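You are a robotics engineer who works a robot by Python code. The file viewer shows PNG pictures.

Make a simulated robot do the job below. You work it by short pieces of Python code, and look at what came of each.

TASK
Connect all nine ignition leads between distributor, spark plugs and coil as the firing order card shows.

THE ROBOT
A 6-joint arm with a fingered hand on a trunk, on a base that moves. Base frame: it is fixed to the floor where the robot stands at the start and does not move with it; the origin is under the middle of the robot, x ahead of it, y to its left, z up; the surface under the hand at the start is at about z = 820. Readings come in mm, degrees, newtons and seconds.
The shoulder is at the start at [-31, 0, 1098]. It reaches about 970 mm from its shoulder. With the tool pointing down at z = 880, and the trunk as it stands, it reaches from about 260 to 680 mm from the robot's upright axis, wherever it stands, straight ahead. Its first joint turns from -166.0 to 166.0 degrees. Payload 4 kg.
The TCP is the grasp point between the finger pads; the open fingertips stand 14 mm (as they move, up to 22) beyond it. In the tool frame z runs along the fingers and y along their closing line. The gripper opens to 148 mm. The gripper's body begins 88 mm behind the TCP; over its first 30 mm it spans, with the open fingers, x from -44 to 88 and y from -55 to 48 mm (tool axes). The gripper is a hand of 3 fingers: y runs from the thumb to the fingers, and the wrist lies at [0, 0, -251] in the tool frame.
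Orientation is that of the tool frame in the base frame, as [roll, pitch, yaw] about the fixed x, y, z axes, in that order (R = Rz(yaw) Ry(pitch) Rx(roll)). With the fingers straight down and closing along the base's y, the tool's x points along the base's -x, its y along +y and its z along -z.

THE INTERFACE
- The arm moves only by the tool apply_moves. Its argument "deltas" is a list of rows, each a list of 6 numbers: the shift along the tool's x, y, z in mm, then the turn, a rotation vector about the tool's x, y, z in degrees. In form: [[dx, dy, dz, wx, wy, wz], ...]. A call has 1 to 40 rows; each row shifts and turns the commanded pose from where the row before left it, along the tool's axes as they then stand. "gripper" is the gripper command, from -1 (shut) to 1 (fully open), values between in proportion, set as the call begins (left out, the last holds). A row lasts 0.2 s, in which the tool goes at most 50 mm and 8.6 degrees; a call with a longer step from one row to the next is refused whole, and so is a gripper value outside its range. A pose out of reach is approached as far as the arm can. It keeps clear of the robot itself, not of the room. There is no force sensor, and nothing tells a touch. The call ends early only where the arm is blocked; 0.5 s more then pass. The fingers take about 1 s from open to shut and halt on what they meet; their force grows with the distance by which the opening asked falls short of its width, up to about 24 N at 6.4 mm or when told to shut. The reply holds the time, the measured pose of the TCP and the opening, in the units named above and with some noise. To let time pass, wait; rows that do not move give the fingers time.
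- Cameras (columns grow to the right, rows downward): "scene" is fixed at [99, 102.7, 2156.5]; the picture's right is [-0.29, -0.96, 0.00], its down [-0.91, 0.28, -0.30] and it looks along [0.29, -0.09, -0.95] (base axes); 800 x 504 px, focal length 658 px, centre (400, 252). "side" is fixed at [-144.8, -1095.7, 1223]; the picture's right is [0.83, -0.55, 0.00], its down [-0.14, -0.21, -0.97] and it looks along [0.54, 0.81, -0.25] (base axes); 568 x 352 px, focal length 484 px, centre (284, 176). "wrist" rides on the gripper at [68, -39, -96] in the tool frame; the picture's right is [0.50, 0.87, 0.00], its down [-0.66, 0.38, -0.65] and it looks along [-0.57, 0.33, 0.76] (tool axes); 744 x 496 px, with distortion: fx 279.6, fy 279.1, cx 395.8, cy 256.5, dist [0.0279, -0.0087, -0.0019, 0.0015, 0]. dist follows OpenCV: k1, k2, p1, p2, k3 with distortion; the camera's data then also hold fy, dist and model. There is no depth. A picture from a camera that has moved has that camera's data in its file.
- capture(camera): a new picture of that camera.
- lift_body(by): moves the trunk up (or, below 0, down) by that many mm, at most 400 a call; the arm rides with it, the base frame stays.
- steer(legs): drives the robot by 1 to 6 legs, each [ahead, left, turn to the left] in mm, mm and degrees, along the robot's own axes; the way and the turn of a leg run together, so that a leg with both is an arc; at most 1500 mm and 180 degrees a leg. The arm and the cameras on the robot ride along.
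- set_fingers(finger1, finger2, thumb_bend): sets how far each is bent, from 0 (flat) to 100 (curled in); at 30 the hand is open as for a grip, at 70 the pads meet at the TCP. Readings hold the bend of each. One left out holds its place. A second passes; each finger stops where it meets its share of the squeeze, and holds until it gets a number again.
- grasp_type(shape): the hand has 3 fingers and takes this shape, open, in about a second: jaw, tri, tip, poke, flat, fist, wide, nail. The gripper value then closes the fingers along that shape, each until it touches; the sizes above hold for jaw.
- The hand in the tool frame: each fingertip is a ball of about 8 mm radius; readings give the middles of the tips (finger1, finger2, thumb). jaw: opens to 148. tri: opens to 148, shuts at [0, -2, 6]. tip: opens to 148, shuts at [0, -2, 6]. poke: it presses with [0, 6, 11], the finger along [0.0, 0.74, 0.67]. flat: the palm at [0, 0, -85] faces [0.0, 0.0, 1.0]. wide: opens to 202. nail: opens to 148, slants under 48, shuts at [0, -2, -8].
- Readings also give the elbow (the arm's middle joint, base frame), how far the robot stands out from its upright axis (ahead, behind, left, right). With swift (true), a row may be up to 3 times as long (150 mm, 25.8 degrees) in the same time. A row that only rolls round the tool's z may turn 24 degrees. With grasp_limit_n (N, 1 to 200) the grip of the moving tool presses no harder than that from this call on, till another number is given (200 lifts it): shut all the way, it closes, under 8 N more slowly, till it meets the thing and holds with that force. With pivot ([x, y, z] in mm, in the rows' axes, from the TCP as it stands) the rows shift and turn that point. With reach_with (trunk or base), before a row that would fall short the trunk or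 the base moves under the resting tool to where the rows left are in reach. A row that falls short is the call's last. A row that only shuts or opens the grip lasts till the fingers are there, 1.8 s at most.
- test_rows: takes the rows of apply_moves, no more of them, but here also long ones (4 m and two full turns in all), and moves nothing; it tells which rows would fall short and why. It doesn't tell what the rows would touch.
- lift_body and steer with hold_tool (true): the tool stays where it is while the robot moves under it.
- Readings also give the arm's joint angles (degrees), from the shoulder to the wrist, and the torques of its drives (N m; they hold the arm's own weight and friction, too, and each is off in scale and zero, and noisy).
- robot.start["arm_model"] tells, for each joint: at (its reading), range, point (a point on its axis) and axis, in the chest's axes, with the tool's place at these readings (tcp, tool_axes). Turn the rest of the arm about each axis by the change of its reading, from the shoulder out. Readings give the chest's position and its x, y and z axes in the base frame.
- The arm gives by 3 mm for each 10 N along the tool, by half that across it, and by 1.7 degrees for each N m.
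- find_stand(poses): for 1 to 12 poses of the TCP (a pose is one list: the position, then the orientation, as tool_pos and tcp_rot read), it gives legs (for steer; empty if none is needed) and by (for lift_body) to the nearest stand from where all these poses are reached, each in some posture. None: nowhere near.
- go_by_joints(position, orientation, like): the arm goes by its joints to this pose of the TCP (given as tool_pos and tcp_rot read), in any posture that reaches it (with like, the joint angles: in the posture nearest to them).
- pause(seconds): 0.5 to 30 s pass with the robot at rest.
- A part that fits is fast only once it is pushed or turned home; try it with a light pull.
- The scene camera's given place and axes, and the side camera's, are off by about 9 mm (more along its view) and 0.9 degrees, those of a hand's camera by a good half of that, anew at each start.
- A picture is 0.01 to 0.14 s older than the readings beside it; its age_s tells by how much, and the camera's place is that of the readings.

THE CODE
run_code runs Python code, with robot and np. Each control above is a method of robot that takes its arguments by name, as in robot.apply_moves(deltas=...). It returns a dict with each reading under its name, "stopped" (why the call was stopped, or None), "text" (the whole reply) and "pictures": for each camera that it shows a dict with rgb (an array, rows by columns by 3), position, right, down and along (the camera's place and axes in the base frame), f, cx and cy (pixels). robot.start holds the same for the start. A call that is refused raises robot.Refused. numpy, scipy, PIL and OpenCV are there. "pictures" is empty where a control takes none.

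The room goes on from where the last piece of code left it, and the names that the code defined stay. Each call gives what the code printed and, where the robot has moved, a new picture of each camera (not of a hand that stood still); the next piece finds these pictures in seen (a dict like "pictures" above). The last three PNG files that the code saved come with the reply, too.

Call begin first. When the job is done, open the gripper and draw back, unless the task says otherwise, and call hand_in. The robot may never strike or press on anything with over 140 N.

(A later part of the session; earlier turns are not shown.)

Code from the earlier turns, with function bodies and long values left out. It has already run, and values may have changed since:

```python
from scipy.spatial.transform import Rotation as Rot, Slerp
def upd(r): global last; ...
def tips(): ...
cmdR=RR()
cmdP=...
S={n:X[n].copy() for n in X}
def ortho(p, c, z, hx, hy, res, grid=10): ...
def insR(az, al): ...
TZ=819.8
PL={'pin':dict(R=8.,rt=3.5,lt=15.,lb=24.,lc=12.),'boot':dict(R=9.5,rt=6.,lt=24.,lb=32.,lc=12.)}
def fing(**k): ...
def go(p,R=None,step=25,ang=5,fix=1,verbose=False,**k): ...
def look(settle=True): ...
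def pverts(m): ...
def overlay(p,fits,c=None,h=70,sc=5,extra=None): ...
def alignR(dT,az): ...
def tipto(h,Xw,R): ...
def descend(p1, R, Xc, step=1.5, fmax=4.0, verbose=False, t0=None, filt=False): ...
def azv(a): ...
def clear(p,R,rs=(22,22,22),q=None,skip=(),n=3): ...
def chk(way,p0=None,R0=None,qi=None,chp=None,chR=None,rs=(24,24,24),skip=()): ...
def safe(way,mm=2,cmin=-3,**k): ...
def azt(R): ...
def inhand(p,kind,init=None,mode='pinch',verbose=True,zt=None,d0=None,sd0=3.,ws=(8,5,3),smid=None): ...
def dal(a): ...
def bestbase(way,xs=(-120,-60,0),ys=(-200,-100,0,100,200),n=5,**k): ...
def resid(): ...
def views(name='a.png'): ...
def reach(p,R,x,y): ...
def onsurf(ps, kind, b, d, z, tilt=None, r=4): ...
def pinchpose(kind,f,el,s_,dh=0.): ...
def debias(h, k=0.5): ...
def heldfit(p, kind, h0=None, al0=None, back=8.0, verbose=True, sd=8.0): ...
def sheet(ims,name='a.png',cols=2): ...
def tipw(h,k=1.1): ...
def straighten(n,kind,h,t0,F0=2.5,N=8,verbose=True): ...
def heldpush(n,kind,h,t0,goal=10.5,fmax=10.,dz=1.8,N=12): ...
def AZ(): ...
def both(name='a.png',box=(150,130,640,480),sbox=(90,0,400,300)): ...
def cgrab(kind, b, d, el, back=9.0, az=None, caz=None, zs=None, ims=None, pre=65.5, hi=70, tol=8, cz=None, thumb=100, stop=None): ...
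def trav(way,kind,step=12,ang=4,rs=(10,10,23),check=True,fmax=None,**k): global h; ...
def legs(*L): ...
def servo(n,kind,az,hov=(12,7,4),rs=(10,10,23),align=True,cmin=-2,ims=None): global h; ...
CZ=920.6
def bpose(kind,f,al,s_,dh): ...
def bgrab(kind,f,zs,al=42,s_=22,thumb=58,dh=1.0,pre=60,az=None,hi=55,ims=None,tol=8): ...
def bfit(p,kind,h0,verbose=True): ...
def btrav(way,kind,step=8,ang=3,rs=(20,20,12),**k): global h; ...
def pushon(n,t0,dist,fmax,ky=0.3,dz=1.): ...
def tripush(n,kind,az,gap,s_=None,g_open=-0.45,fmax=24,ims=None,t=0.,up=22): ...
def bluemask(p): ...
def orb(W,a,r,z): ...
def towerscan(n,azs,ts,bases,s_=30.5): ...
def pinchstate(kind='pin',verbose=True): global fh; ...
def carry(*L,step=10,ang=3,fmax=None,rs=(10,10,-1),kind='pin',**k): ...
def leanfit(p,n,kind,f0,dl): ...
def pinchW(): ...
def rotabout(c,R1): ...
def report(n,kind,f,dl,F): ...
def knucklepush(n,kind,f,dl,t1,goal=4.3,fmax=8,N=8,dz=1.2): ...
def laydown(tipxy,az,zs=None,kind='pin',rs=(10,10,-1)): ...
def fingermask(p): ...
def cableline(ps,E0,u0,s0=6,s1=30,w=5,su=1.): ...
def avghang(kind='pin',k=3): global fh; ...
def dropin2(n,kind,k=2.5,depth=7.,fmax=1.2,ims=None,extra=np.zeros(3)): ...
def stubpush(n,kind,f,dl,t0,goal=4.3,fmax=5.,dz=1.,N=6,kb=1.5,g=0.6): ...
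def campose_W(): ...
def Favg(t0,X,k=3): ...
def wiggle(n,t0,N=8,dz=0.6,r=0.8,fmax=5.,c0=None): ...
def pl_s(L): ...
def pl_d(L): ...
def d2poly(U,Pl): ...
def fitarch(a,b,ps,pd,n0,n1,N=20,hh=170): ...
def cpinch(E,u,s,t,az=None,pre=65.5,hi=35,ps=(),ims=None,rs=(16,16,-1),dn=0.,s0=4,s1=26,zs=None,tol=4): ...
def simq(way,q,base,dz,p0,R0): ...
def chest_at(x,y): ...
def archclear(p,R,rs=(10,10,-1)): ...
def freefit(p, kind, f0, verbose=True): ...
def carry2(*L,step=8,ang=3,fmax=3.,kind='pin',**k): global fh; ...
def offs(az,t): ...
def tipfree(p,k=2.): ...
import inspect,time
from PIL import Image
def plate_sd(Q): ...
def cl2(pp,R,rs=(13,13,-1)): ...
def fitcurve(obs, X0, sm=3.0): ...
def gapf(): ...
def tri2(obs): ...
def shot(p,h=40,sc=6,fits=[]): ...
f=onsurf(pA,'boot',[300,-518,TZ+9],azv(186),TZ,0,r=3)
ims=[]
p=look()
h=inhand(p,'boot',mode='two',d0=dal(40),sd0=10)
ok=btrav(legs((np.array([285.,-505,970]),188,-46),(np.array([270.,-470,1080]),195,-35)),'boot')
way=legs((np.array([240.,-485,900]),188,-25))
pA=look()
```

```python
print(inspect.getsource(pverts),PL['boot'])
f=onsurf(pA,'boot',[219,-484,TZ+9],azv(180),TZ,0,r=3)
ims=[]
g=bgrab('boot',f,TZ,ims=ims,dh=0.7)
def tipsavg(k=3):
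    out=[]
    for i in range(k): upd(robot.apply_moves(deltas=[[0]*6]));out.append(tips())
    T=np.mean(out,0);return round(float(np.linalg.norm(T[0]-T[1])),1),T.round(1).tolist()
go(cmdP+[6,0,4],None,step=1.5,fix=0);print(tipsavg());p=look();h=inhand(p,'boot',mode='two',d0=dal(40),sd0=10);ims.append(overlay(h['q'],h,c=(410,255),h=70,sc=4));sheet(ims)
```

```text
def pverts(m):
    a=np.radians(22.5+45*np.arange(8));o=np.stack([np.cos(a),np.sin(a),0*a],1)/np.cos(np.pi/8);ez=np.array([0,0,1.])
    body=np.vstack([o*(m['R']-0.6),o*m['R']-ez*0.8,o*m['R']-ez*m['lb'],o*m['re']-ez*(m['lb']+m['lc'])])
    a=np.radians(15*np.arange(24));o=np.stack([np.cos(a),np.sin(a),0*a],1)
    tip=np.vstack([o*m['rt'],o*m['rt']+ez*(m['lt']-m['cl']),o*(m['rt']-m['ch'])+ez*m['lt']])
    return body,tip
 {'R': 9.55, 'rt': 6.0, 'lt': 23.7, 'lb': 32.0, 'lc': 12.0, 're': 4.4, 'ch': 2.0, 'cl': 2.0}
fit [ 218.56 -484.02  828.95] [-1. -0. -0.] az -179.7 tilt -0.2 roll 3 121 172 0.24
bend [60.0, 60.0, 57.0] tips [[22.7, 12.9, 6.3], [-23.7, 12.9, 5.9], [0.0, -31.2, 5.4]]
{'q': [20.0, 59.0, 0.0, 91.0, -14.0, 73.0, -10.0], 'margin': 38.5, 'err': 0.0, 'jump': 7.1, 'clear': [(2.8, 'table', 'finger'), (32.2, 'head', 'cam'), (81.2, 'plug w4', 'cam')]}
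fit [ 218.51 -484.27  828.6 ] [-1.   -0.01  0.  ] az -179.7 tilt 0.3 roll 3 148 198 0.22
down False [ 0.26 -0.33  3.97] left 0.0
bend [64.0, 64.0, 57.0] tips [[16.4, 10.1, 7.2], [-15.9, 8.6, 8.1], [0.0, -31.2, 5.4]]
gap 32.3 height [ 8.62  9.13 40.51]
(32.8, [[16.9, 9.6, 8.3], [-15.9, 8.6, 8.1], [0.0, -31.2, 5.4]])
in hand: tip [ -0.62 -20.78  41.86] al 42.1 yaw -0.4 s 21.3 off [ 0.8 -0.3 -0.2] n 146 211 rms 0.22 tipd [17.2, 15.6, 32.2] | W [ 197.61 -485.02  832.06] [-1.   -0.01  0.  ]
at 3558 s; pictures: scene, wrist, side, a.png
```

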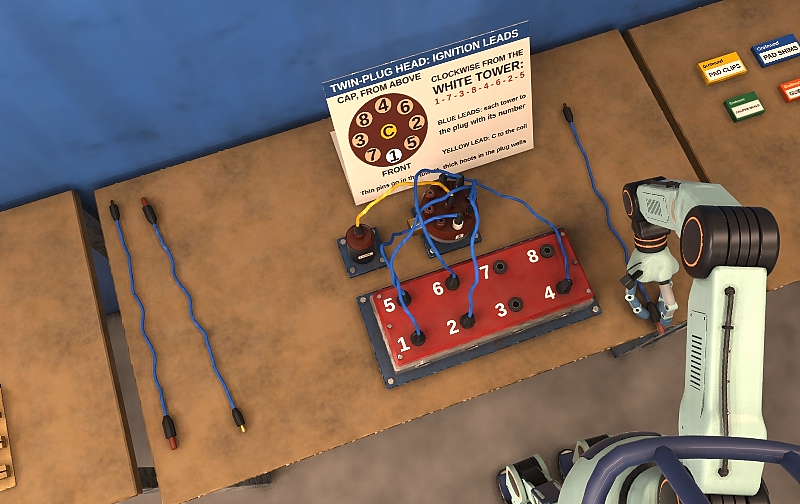

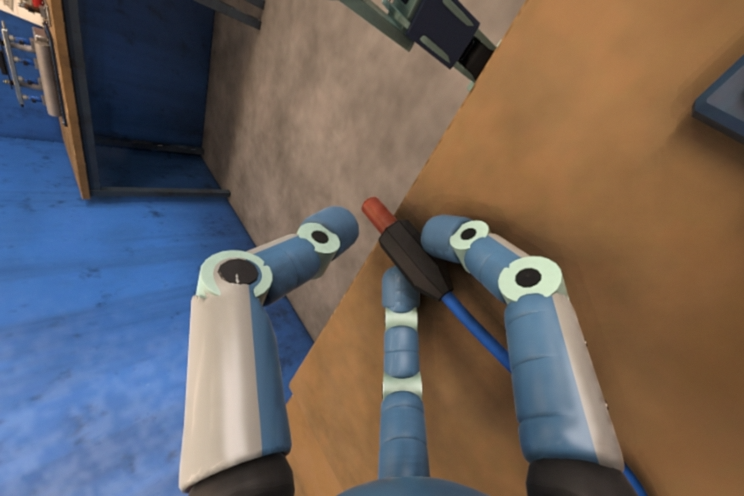

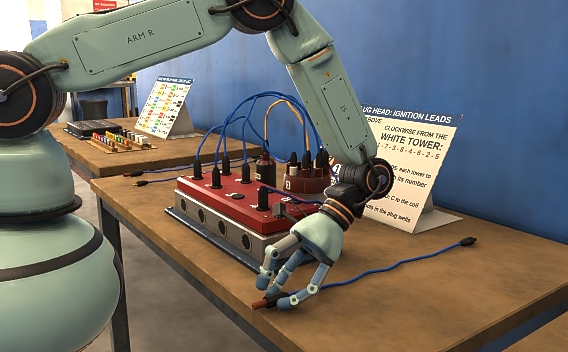

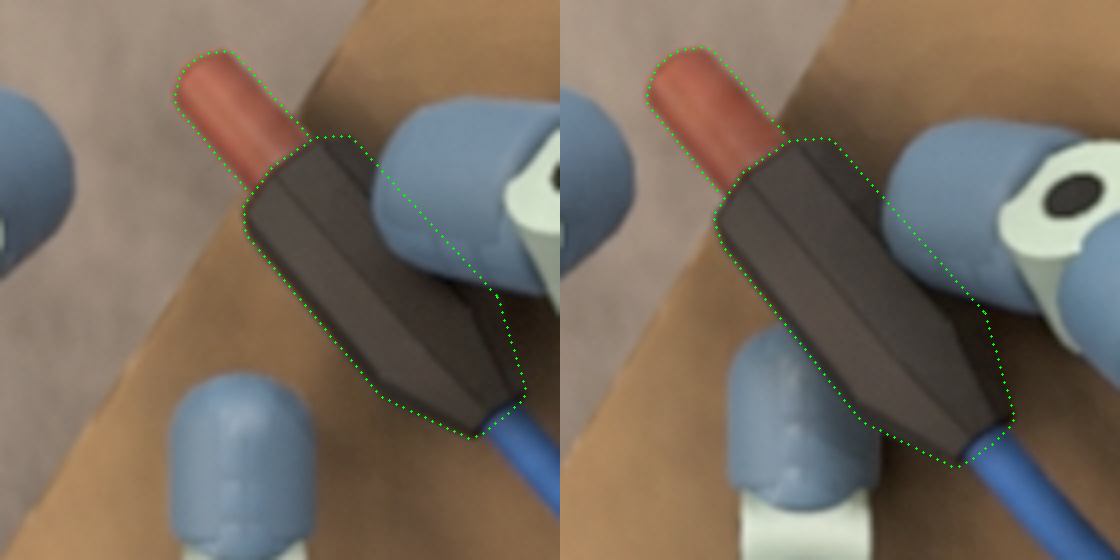

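```python
go(cmdP+[40,0,3],None,step=3,fix=0);print(tipsavg(1));p=look();h=bfit(p,'boot',h)
fing(finger1=70,finger2=70,thumb_bend=67);print(tipsavg(2));p=look();h=bfit(p,'boot',h)
upd(robot.pause(seconds=2));print(tipsavg(1));p=look();h=bfit(p,'boot',h)
sheet([overlay(h['q'],h,c=(410,255),h=70,sc=4)],'a.png',1)
```

```text
(32.8, [[16.9, 9.6, 8.3], [-15.9, 8.6, 8.1], [0.0, -31.2, 5.4]])
in hand: tip [ -0.46 -21.04  41.56] al 42.4 yaw -0.4 s 21.3 off [ 0.7 -0.2 -0.2] n 156 212 rms 0.18 tipd [17.1, 15.8, 31.9] | W [ 238.59 -484.4   835.02] [-1.   -0.01  0.01]
bend [63.0, 64.0, 67.0] tips [[16.6, 8.7, 9.8], [-15.7, 5.7, 9.6], [0.3, -12.5, 6.1]]
(31.5, [[16.6, 8.7, 9.8], [-14.8, 6.6, 8.5], [0.3, -12.5, 6.1]])
in hand: tip [ -0.8  -23.08  42.9 ] al 40.3 yaw -2.1 s 21.9 off [0.  1.2 1. ] n 121 210 rms 0.21 tipd [16.0, 15.7, 15.8] | W [ 236.23 -484.77  835.63] [-1.   -0.04 -0.03]
(31.5, [[16.6, 8.7, 9.8], [-14.8, 6.6, 8.5], [0.3, -12.5, 6.1]])
in hand: tip [ -1.35 -22.95  43.81] al 40.9 yaw -2.0 s 22.6 off [0.7 0.3 0.3] n 123 208 rms 0.18 tipd [16.4, 15.0, 16.8] | W [ 235.65 -485.32  834.93] [-1.   -0.04 -0.02]
at 3567 s; pictures: scene, wrist, side, a.png
```

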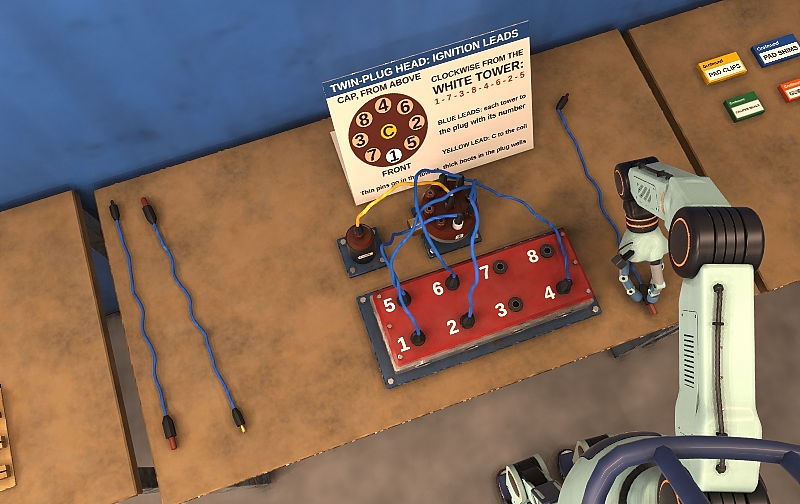

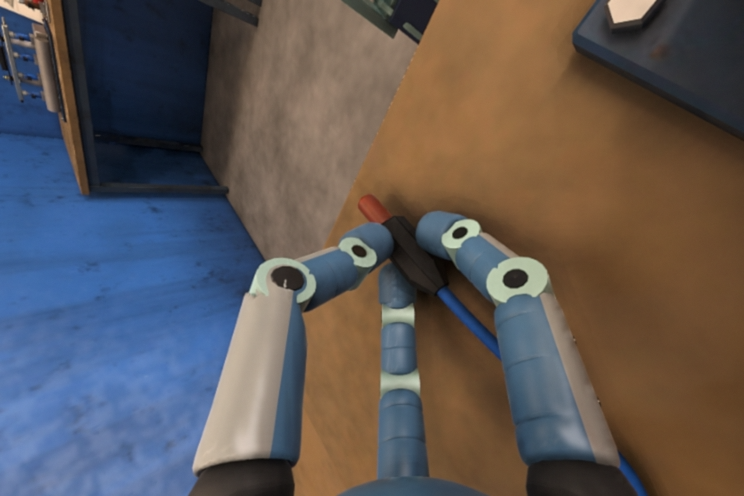

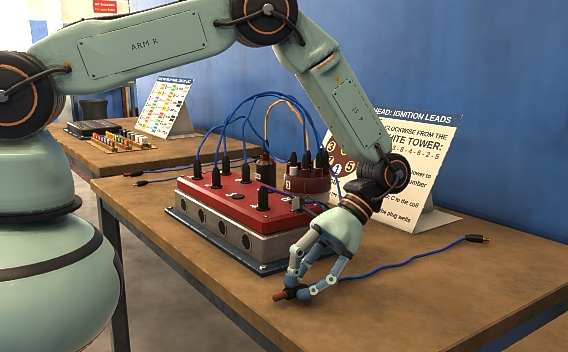

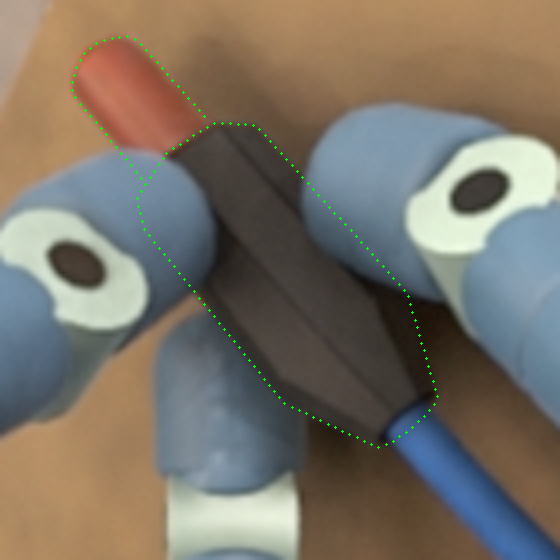

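```python
def bsteps(*L,step=6,ang=3,seg=45,offmax=3.2,**k):
    global h
    way=legs(*L);print(safe(way,rs=(20,20,12),**k))
    for p1,R1 in way:
        p0,R0=cmdP.copy(),cmdR.copy();w=Rot.from_matrix(R1@R0.T).as_rotvec();N=max(1,int(np.ceil(max(np.linalg.norm(p1-p0)/seg,np.degrees(np.linalg.norm(w))/16))))
        for i in range(1,N+1):
            go(p0+(p1-p0)*i/N,Rot.from_rotvec(w*i/N).as_matrix()@R0,step=step,ang=ang,fix=0);p=look(False);h2=bfit(p,'boot',h,verbose=False)
            print(cmdP.round(0),'az %.0f t %.0f'%(AZ(),azt(cmdR)[1]),'al %.0f yaw %.0f s %.1f'%(h2['al'],h2['yaw'],h2['s']),h2['off'].round(1),'n',h2['n'],'gap %.1f res %.1f'%(gapf(),resid()))
            if h2['n']<50 or np.linalg.norm(h2['off'])>offmax: print('slipping');return False
            h=h2
    return True
ok=bsteps((np.array([295.,-484,920]),182,-54),(np.array([290.,-480,1000]),184,-58),(np.array([280.,-475,1070]),186,-58))
```

```text
{'q': [15.0, 43.0, 0.0, 82.0, -18.0, 106.0, -17.0], 'margin': 9.4, 'err': 0.0, 'jump': 4.3, 'clear': [(32.1, 'table', 'finger'), (49.2, 'head', 'cam'), (73.6, 'plug w4', 'cam')]}
[ 289. -484.  884.] az 181 t -51 al 42 yaw -2 s 23.2 [ 1.2 -0.4 -0.3] n 143 gap 31.5 res 0.9
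[ 296. -485.  921.] az 182 t -54 al 42 yaw -2 s 23.0 [ 0.9 -0.   0. ] n 138 gap 31.5 res 0.8
[ 294. -482.  960.] az 183 t -56 al 42 yaw -2 s 23.3 [ 1.2 -0.4 -0.3] n 140 gap 31.5 res 0.7
[ 289. -480.  999.] az 184 t -58 al 42 yaw -2 s 23.0 [ 0.8 -0.   0. ] n 141 gap 31.5 res 0.6
[ 285. -478. 1036.] az 185 t -58 al 43 yaw -2 s 23.1 [ 1.  -0.2 -0.2] n 140 gap 31.5 res 1.0
[ 280. -475. 1069.] az 186 t -58 al 43 yaw -2 s 23.0 [ 0.9 -0.1 -0. ] n 142 gap 31.5 res 0.8
at 3577 s; pictures: scene, wrist, side
```

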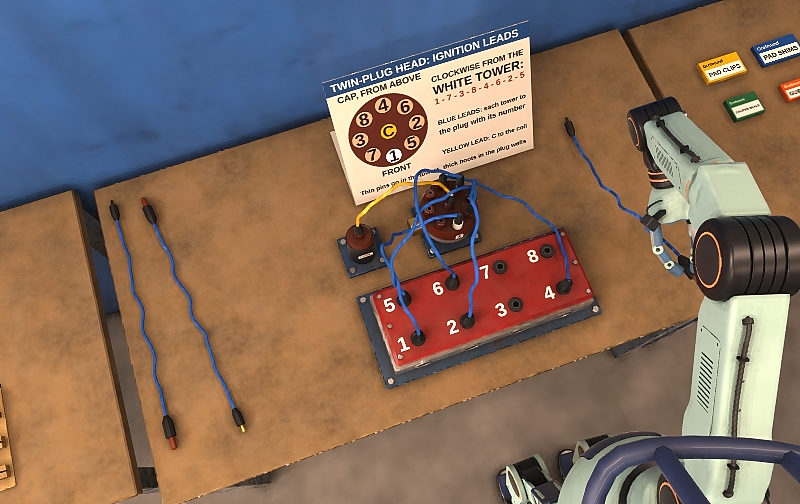

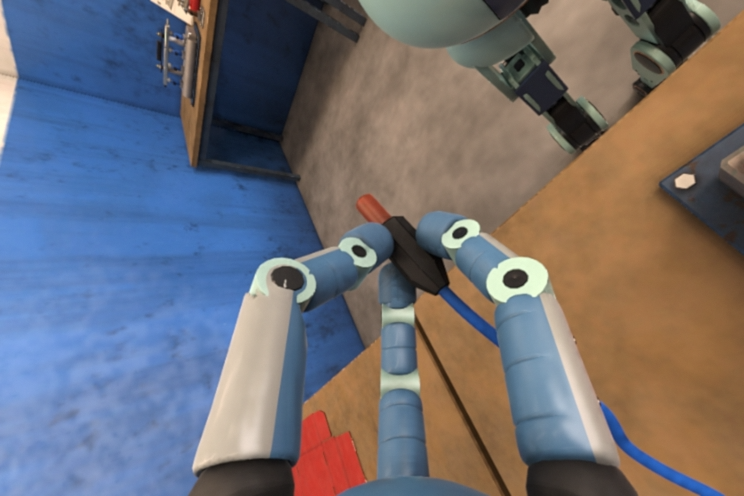

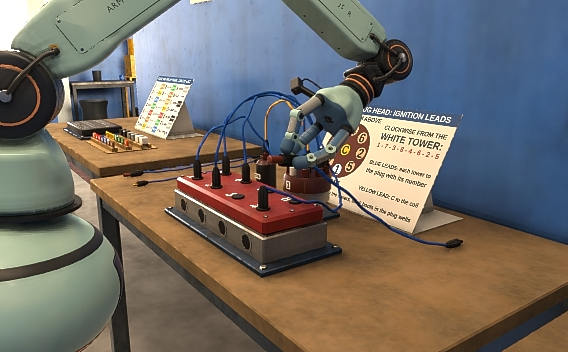

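```python
ok=bsteps((np.array([275.,-450,1115]),186,-40),(np.array([300.,-380,1115]),186,-10),(np.array([370.,-260,1060]),195,25))
print(ok)
```

```text
{'q': [-2.0, 6.0, 0.0, 131.0, 20.0, 16.0, -31.0], 'margin': 15.8, 'err': 0.0, 'jump': 9.2, 'clear': [(74.4, 'plug w4', 'finger'), (120.5, 'head', 'finger'), (154.5, 'plug w6', 'finger')]}
[ 278. -463. 1092.] az 186 t -49 al 44 yaw -2 s 23.2 [ 1.  -0.2 -0.2] n 139 gap 31.5 res 0.5
[ 274. -449. 1116.] az 186 t -40 al 45 yaw -2 s 23.1 [ 0.8 -0.1 -0. ] n 134 gap 31.5 res 0.8
[ 286. -415. 1114.] az 186 t -25 al 46 yaw -2 s 22.9 [ 0.9 -0.4 -0.3] n 151 gap 32.0 res 0.2
[ 302. -379. 1116.] az 186 t -10 al 51 yaw -1 s 22.7 [ 0.8 -0.3 -0.3] n 150 gap 32.0 res 0.3
[ 318. -350. 1102.] az 188 t -2 al 53 yaw -0 s 22.9 [ 1.1 -0.7 -0.9] n 153 gap 32.0 res 0.6
[ 335. -319. 1088.] az 190 t 8 al 53 yaw 0 s 22.8 [ 0.7 -0.6 -0.8] n 148 gap 32.0 res 0.6
[ 352. -289. 1075.] az 193 t 17 al 55 yaw 2 s 22.9 [ 0.9 -0.9 -1.3] n 139 gap 32.0 res 0.4
[ 371. -261. 1058.] az 195 t 25 al 62 yaw 5 s 23.0 [ 0.5 -0.9 -1.7] n 142 gap 32.0 res 0.3
True
at 3607 s; pictures: scene, wrist, side
```

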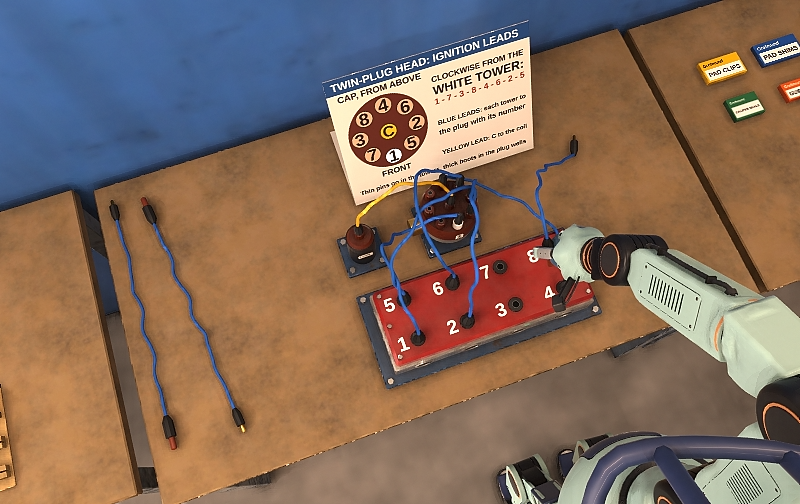

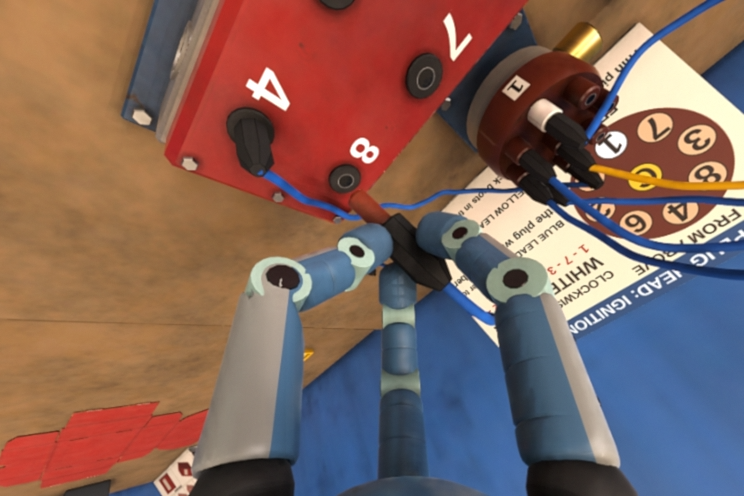

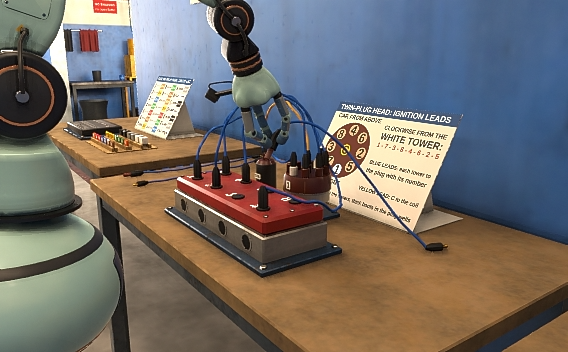

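```python
ok=bsteps((np.array([375.,-275,1060]),185,0),(np.array([360.,-280,1075]),165,-35),offmax=4)
print(ok,tips())
sheet([overlay(h['q'],h,c=(410,255),h=70,sc=4)],'a.png',1)
```

```text
{'q': [2.0, 35.0, 0.0, 83.0, 8.0, 92.0, 11.0], 'margin': 21.1, 'err': 0.0, 'jump': 14.1, 'clear': [(72.9, 'plug w4', 'finger'), (119.7, 'head', 'finger'), (148.8, 'plug T5', 'finger')]}
[ 373. -269. 1061.] az 190 t 13 al 59 yaw 4 s 23.0 [ 0.7 -1.4 -2.5] n 127 gap 32.0 res 0.6
[ 375. -274. 1060.] az 185 t -0 al 58 yaw 3 s 23.2 [ 1.  -1.6 -2.6] n 113 gap 32.0 res 0.5
[ 371. -275. 1062.] az 180 t -9 al 55 yaw 0 s 22.9 [ 1.3 -1.9 -2.7] n 144 gap 32.5 res 0.4
[ 368. -277. 1068.] az 175 t -18 al 59 yaw 2 s 22.0 [ 1.  -1.6 -2.7] n 153 gap 32.9 res 0.4
[ 364. -280. 1072.] az 170 t -26 al 60 yaw 2 s 22.0 [ 1.1 -1.6 -2.8] n 153 gap 32.9 res 0.3
[ 360. -280. 1076.] az 165 t -35 al 59 yaw 1 s 22.0 [ 1.  -1.6 -2.7] n 142 gap 32.9 res 0.4
True [[ 17.6   6.3  10.1]
 [-15.3   6.8   9.4]
 [  0.8 -13.6   5.1]]
at 3615 s; pictures: scene, wrist, side, a.png
```

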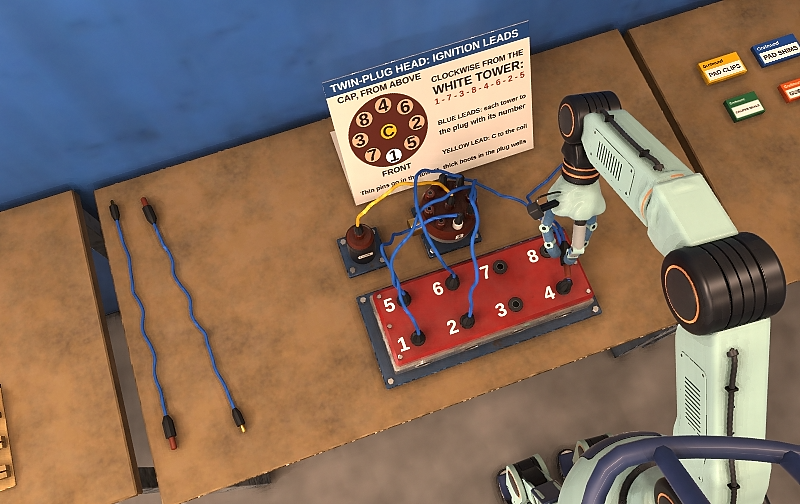

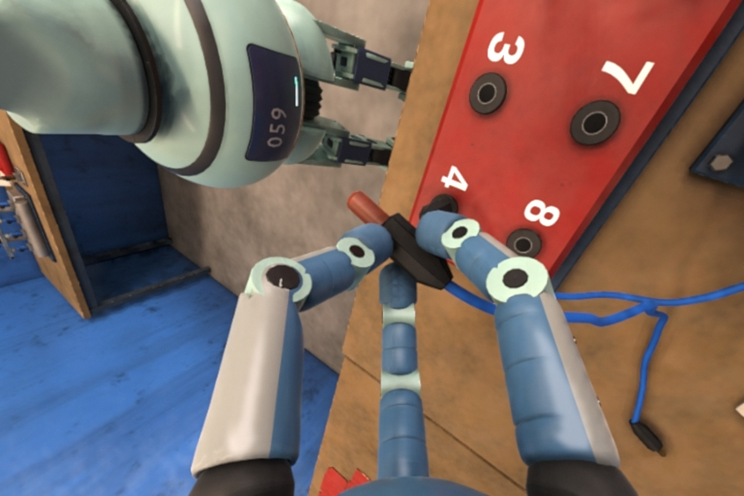

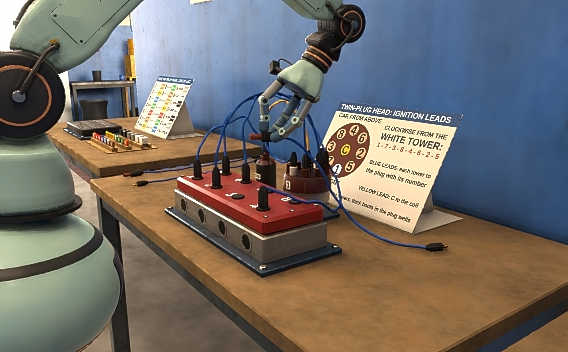

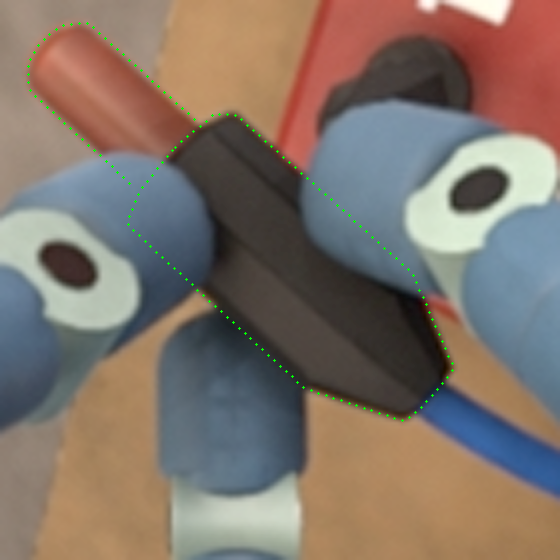

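```python
ok=bsteps((np.array([345.,-270,1085]),155,-48),(np.array([290.,-240,1085]),150,-50),offmax=4.5,seg=30)
print(ok,tips())
a,b=views()
```

```text
{'q': [4.0, 33.0, 0.0, 95.0, 20.0, 95.0, 19.0], 'margin': 12.7, 'err': 0.0, 'jump': 5.6, 'clear': [(83.9, 'plug w4', 'finger'), (140.0, 'head', 'finger'), (147.4, 'plug w2', 'finger')]}
[ 353. -276. 1080.] az 160 t -41 al 59 yaw 2 s 22.0 [ 1.2 -1.6 -2.7] n 124 gap 32.9 res 0.3
[ 344. -270. 1084.] az 155 t -48 al 59 yaw 2 s 21.9 [ 0.8 -1.4 -2.5] n 117 gap 32.9 res 0.3
[ 327. -259. 1085.] az 153 t -49 al 59 yaw 2 s 22.0 [ 1.1 -1.4 -2.5] n 112 gap 32.9 res 0.3
[ 308. -250. 1085.] az 152 t -49 al 54 yaw 2 s 22.0 [ 1.2 -1.9 -2.8] n 117 gap 32.9 res 0.9
[ 290. -241. 1085.] az 150 t -50 al 55 yaw 2 s 21.9 [ 0.6 -1.4 -2. ] n 130 gap 32.9 res 1.0
True [[ 17.6   6.3  10.1]
 [-15.3   6.8   9.4]
 [  0.5 -13.5   5.5]]
at 3621 s; pictures: scene, wrist, side, a.png
```

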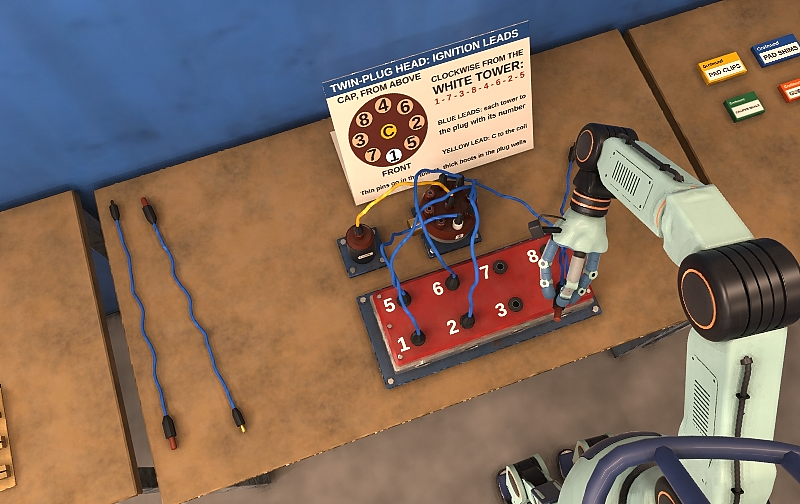

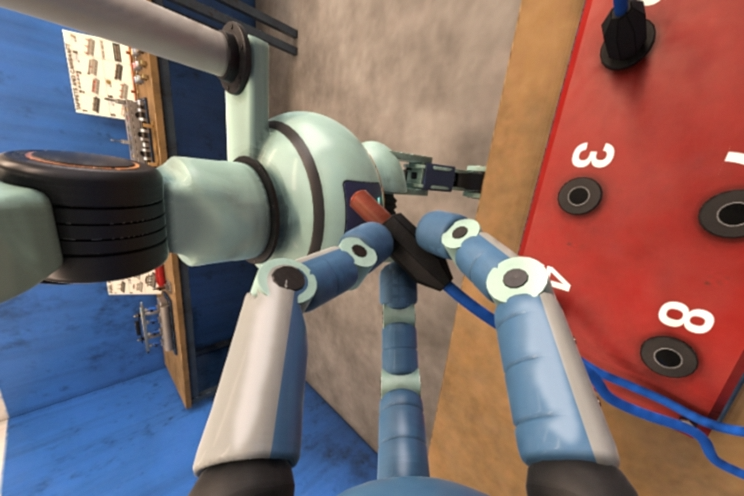

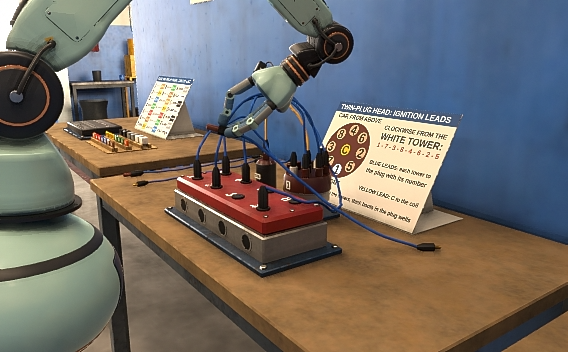

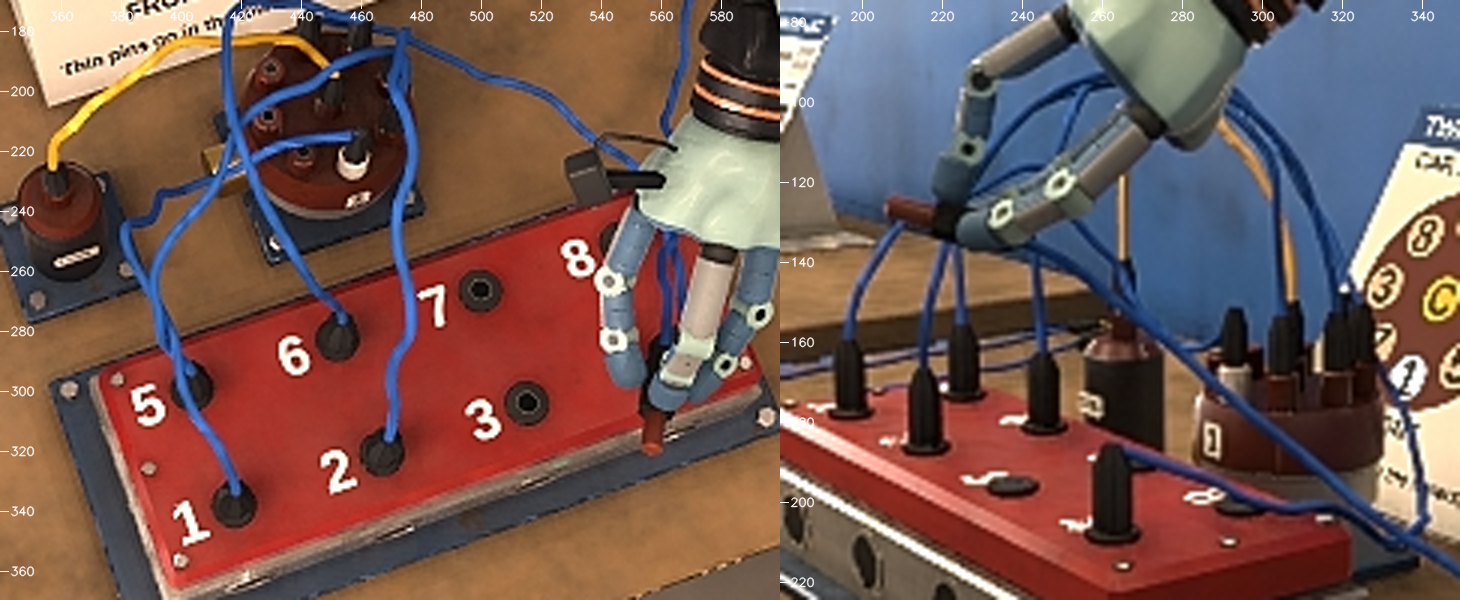

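```python
ok=bsteps((np.array([268.,-226,1085]),148,-50),offmax=4.5,seg=30)
for c,az in (((368,-235),120),((368,-228),130),((365,-222),135),((362,-160),120),((366,-150),110)):
    pp,Rp=bpose('boot',dict(b=np.r_[c,CZ+9.55]+azv(az)*22,d=azv(az)),42,22,0.3);print(c,az,clear(pp,Rp,(26,26,31),None,(),3),archclear(pp,Rp,(26,26,31))[:2],reach(pp,Rp,-75,-302))
```

```text
{'q': [3.0, 29.0, 0.0, 101.0, 22.0, 92.0, 20.0], 'margin': 23.1, 'err': 0.0, 'jump': 5.9, 'clear': [(108.6, 'plug w4', 'finger'), (138.6, 'plug w2', 'finger'), (144.7, 'head', 'finger')]}
[ 268. -225. 1086.] az 148 t -50 al 55 yaw 1 s 22.1 [ 1.  -1.7 -2.4] n 124 gap 32.9 res 0.6
(368, -235) 120 [(-0.7, 'head', 'finger'), (4.0, 'plug w4', 'finger'), (72.0, 'plug T5', 'cam')] [(60, '5', 'cam'), (72, '2', 'cam')] (40, [10.0, 48.0, 0.0, 93.0, 37.0, 75.0, 27.0])
(368, -228) 130 [(-0.7, 'head', 'finger'), (15.5, 'plug w4', 'finger'), (61.0, 'plug T5', 'cam')] [(47, '5', 'cam'), (61, '2', 'cam')] (36, [7.0, 50.0, 0.0, 87.0, 31.0, 79.0, 25.0])
(365, -222) 135 [(-0.7, 'head', 'finger'), (19.2, 'plug w4', 'finger'), (59.5, 'plug T5', 'cam')] [(44, '5', 'cam'), (59, '2', 'cam')] (34, [5.0, 51.0, 0.0, 85.0, 29.0, 81.0, 24.0])
(362, -160) 120 [(-0.7, 'head', 'finger'), (30.1, 'plug w2', 'finger'), (40.9, 'plug w6', 'finger')] [(38, '2', 'th'), (40, '5', 'cam')] (45, [2.0, 46.0, 0.0, 96.0, 42.0, 70.0, 30.0])
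(366, -150) 110 [(-0.7, 'head', 'finger'), (27.5, 'plug w2', 'finger'), (33.4, 'plug w6', 'finger')] [(35, '2', 'th'), (36, '5', 'cam')] (45, [3.0, 44.0, 0.0, 102.0, 50.0, 64.0, 31.0])
at 3623 s; pictures: scene, wrist, side
```

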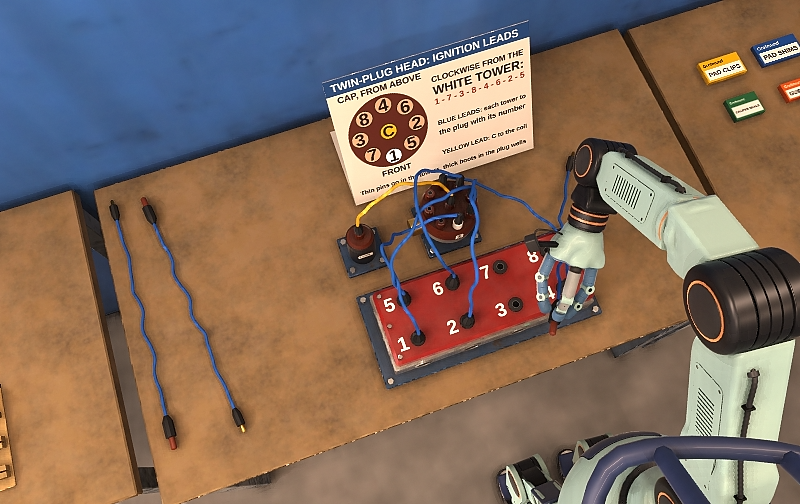

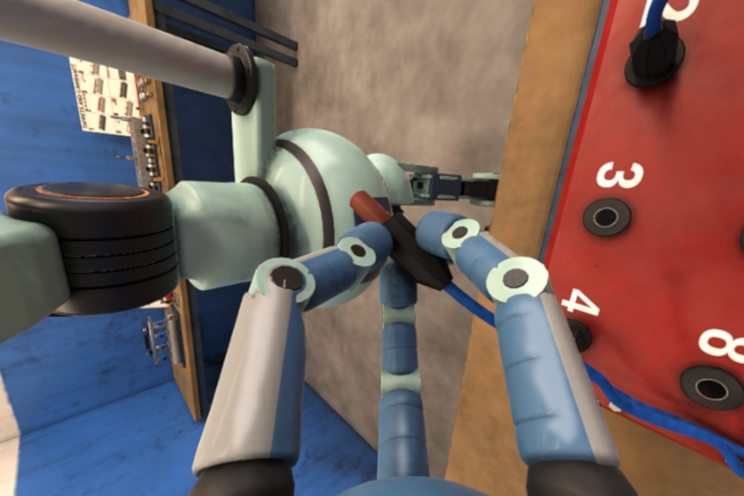

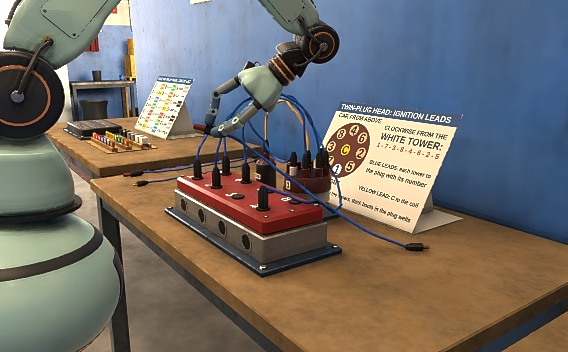

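```python
az=122;R=insR(az,h['al']-90);cA=h['b']-h['d']*22
pp=np.array([362,-165,CZ+9.55])-R@cA;print(pp)
ok=bsteps((pp+[-10,-25,90],130,-42),(pp+[0,0,25],az,h['al']-90),offmax=4.8,seg=50);assert ok
R=insR(az,h['al']-90);cA=h['b']-h['d']*22;pp=np.array([362,-165,CZ+9.55])-R@cA
go(pp+[0,0,8],R,step=3,fix=0);go(pp+[0,0,6],R,step=2,fix=0)
print(descend(pp-[0,0,2],R,pp,step=1,fmax=2),cmdP-pp)
fing(finger1=60,finger2=60,thumb_bend=58);p=look()
f=onsurf(p,'boot',cmdP+cmdR@h['b'],cmdR@h['d'],CZ,None,r=4)
sheet([overlay(p,f,c=(410,255),h=70,sc=4)],'a.png',1)
```

```text
[ 362.06 -165.48  944.88]
{'q': [-1.0, 38.0, 0.0, 100.0, 34.0, 63.0, 37.0], 'margin': 25.2, 'err': 0.0, 'jump': 5.4, 'clear': [(30.2, 'head', 'finger'), (50.2, 'plug w2', 'finger'), (51.2, 'plug w6', 'finger')]}
[ 296. -214. 1068.] az 142 t -47 al 55 yaw 0 s 22.0 [ 0.7 -1.5 -2.1] n 109 gap 32.9 res 0.4
[ 324. -202. 1053.] az 136 t -45 al 55 yaw 1 s 22.1 [ 1.  -1.7 -2.5] n 128 gap 32.9 res 0.4
[ 353. -190. 1034.] az 130 t -42 al 56 yaw 2 s 22.8 [ 1.2 -1.7 -2.6] n 134 gap 32.5 res 0.4
[ 357. -179. 1002.] az 126 t -39 al 55 yaw 2 s 22.7 [ 1.2 -1.6 -2.5] n 141 gap 32.5 res 0.4
[ 361. -164.  971.] az 122 t -36 al 55 yaw 2 s 22.0 [ 1.2 -1.7 -2.5] n 137 gap 32.7 res 0.1
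(True, array([-0.27, -0.51,  0.37])) [ 0.  0. -2.]
bend [60.0, 60.0, 57.0] tips [[23.0, 13.3, 5.1], [-22.6, 12.3, 7.2], [-0.3, -31.4, 6.9]]
fit [ 351.44 -146.72  928.51] [-0.53  0.84 -0.02] az 122.3 tilt -1.4 roll 0 164 217 0.20
at 3639 s; pictures: scene, wrist, side, a.png
```

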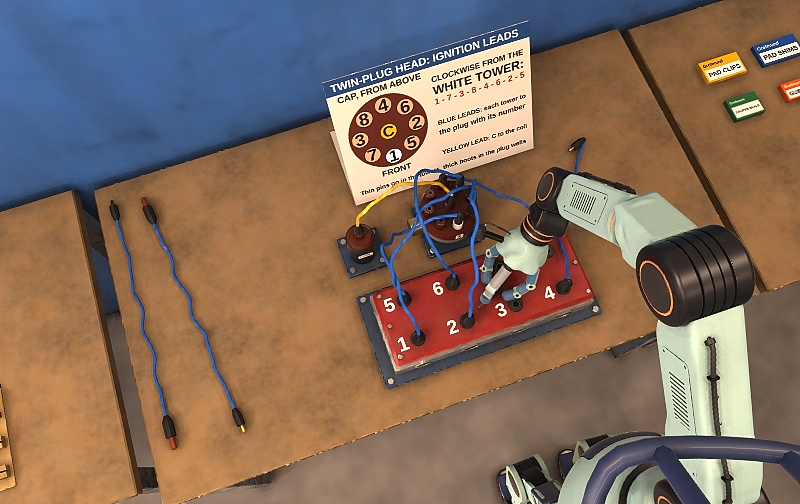

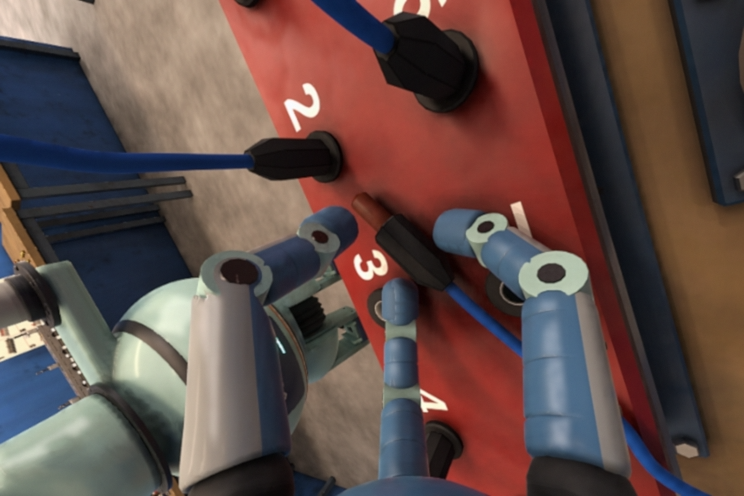

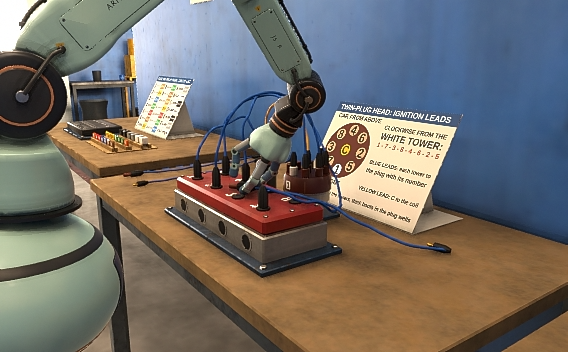

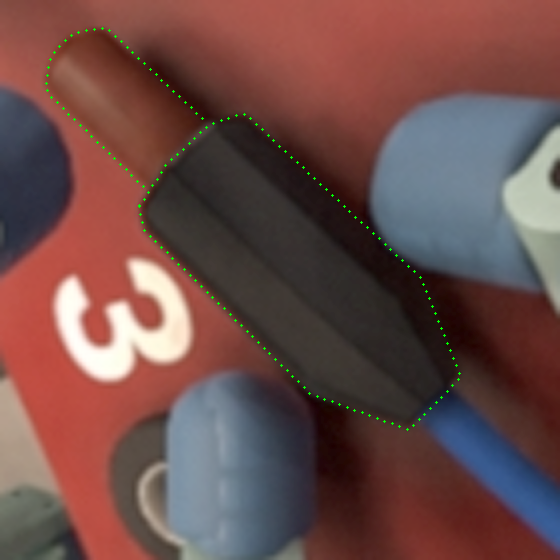

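```python
ims=[]
f['b'][2]=CZ+9.2
g=bgrab('boot',f,CZ,ims=ims,dh=0.7,hi=30)
go(cmdP+[0,0,5],None,step=1.5,fix=0);fing(finger1=70,finger2=70,thumb_bend=67);print(tipsavg(2))
p=look();h=inhand(p,'boot',mode='two',d0=dal(40),sd0=10);ims.append(overlay(h['q'],h,c=(410,255),h=70,sc=4));sheet(ims)
L=[(np.array([362.,-190,1000]),125,-48),(np.array([340.,-280,1055]),170,-48),(np.array([340.,-320,1065]),232,-45),(np.array([370.,-270,1050]),230,0),(np.array([398.,-205,1010]),222,42)]
way=legs(*L);print(chk(way,rs=(20,20,12)),[archclear(*w,(20,20,12))[0] for w in way])
```

```text
bend [60.0, 60.0, 57.0] tips [[23.0, 13.3, 5.1], [-22.6, 12.3, 7.2], [-0.3, -31.4, 6.9]]
{'q': [2.0, 47.0, 0.0, 94.0, 40.0, 72.0, 29.0], 'margin': 41.0, 'err': 0.0, 'jump': 7.2, 'clear': [(2.9, 'head', 'finger'), (35.4, 'plug w2', 'finger'), (44.9, 'plug w6', 'finger')]}
fit [ 350.17 -147.38  928.18] [-0.54  0.84 -0.04] az 122.9 tilt -2.3 roll 2 135 194 0.15
down False [ 0.69 -0.18  2.94] left 0.0
bend [63.0, 63.0, 57.0] tips [[14.3, 7.1, 11.0], [-15.2, 7.3, 11.1], [-0.3, -31.4, 6.9]]
gap 29.5 height [ 8.08  7.87 39.44]
bend [64.0, 64.0, 67.0] tips [[15.6, 6.0, 10.4], [-15.4, 5.3, 8.8], [-0.3, -13.6, 5.9]]
(31.0, [[15.6, 6.0, 10.4], [-15.4, 5.3, 8.8], [-0.3, -13.6, 5.9]])
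in hand: tip [ -0.65 -22.14  43.32] al 39.7 yaw -0.3 s 20.0 off [ 0.5 -0.1 -0.1] n 102 209 rms 0.20 tipd [16.0, 15.0, 17.3] | W [ 335.15 -124.36  933.66] [-0.55  0.83 -0.04]
{'q': [3.0, 19.0, 0.0, 133.0, 106.0, 30.0, -145.0], 'margin': 12.8, 'err': 0.0, 'jump': 27.2, 'clear': [(32.7, 'head', 'finger'), (42.7, 'plug w4', 'finger'), (60.0, 'plug w6', 'finger')]} [(25, '2', 'cam'), (33, '2', 'cam'), (64, '2', 'cam'), (77, '2', 'cam'), (73, '2', 'palm'), (59, '2', 'palm'), (98, '2', 'f1'), (100, '2', 'f1'), (79, '2', 'f1'), (63, '2', 'f1')]
at 3653 s; pictures: scene, wrist, side, a.png
```

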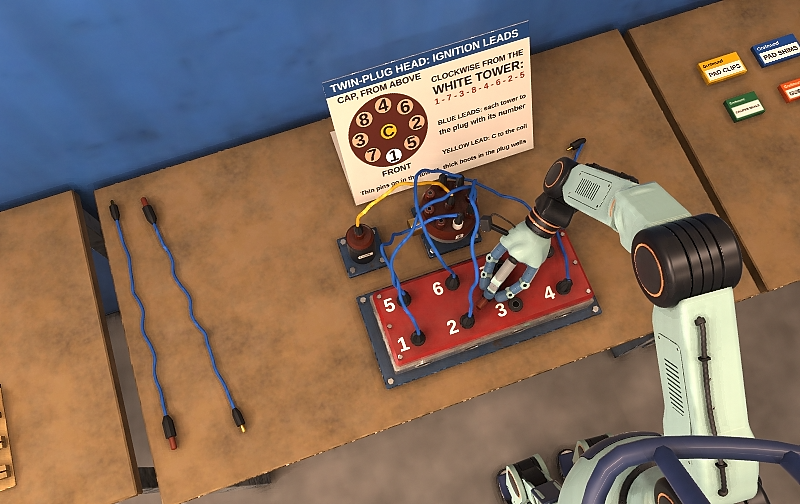

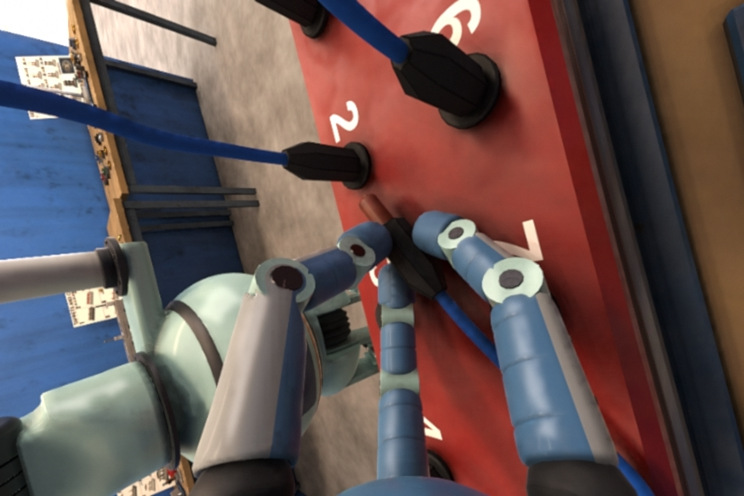

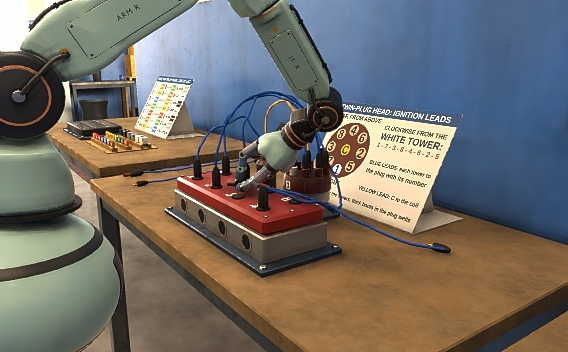

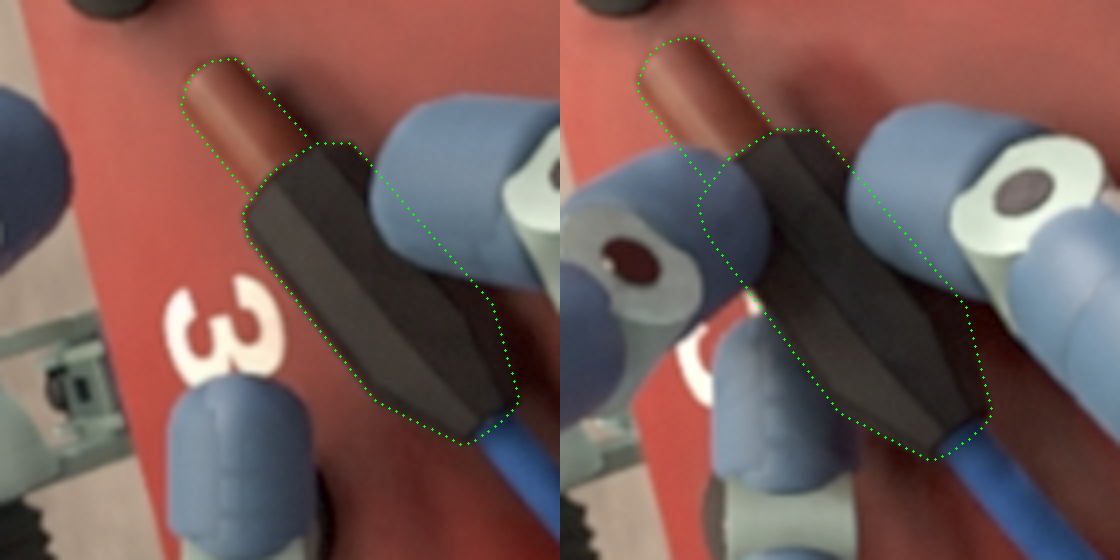

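```python
hb=dict(h);Rw=alignR(h['d'],222);wayf=legs(*L)+[(tipto(h,S['w7']-[0,0,14],Rw),Rw)]
print(chk(wayf,rs=(20,20,12)));print(bestbase(wayf,xs=(-160,-120,-75),ys=(-300,-220,-140)))
ok=bsteps(*L[:3],seg=55);print(ok)
```

```text
{'q': [2.0, 26.0, 0.0, 133.0, 117.0, 30.0, -156.0], 'margin': 12.8, 'err': 0.0, 'jump': 27.2, 'clear': [(16.9, 'head', 'finger'), (27.4, 'plug w4', 'finger'), (60.0, 'plug w6', 'finger')]}
[(9, -75, -140, [26.0, 30.0, 0.0, 126.0, 86.0, 38.0, -146.0]), (8, -75, -220, [14.0, 27.0, 0.0, 131.0, 100.0, 34.0, -151.0]), (2, -75, -300, [2.0, 26.0, 0.0, 133.0, 116.0, 30.0, -156.0]), (1, -120, -140, [23.0, 33.0, 0.0, 118.0, 82.0, 37.0, -138.0]), (1, -120, -220, [13.0, 31.0, 0.0, 123.0, 94.0, 33.0, -142.0])]
{'q': [-13.0, 34.0, 0.0, 94.0, -27.0, 87.0, -28.0], 'margin': 12.8, 'err': 0.0, 'jump': 5.2, 'clear': [(32.7, 'head', 'finger'), (42.7, 'plug w4', 'finger'), (60.0, 'plug w6', 'finger')]}
[ 362. -176.  972.] az 124 t -48 al 42 yaw 0 s 20.6 [ 1.3 -0.9 -0.8] n 120 gap 31.0 res 0.7
[ 363. -190. 1000.] az 125 t -48 al 43 yaw 0 s 20.9 [1.1 0.  0. ] n 132 gap 30.3 res 0.8
[ 356. -213. 1015.] az 136 t -48 al 43 yaw 0 s 21.0 [ 1.3 -0.  -0. ] n 136 gap 30.3 res 0.9
[ 351. -235. 1028.] az 148 t -48 al 45 yaw 1 s 20.8 [1.2 0.1 0. ] n 130 gap 30.3 res 0.9
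[ 346. -258. 1040.] az 159 t -48 al 44 yaw 1 s 20.6 [0.9 0.2 0.1] n 105 gap 30.3 res 0.7
[ 341. -279. 1055.] az 170 t -48 al 44 yaw 1 s 20.9 [ 1.5 -0.4 -0.4] n 143 gap 30.7 res 0.8
[ 340. -285. 1056.] az 180 t -48 al 44 yaw 1 s 20.7 [ 1.4 -0.3 -0.3] n 139 gap 30.7 res 0.3
[ 340. -294. 1058.] az 191 t -47 al 44 yaw 1 s 21.1 [ 1.5  0.  -0. ] n 149 gap 31.2 res 0.1
[ 339. -300. 1060.] az 201 t -47 al 44 yaw 1 s 21.0 [ 1.3  0.  -0. ] n 154 gap 32.0 res 0.3
[ 340. -307. 1063.] az 211 t -46 al 44 yaw 1 s 20.9 [1.1 0.2 0.1] n 156 gap 32.0 res 0.4
[ 340. -313. 1064.] az 222 t -46 al 45 yaw 1 s 21.0 [1.2 0.1 0. ] n 153 gap 32.0 res 0.4
[ 340. -320. 1066.] az 232 t -45 al 45 yaw 1 s 20.9 [1.1 0.1 0.1] n 156 gap 32.0 res 0.3
True
at 3668 s; pictures: scene, wrist, side
```

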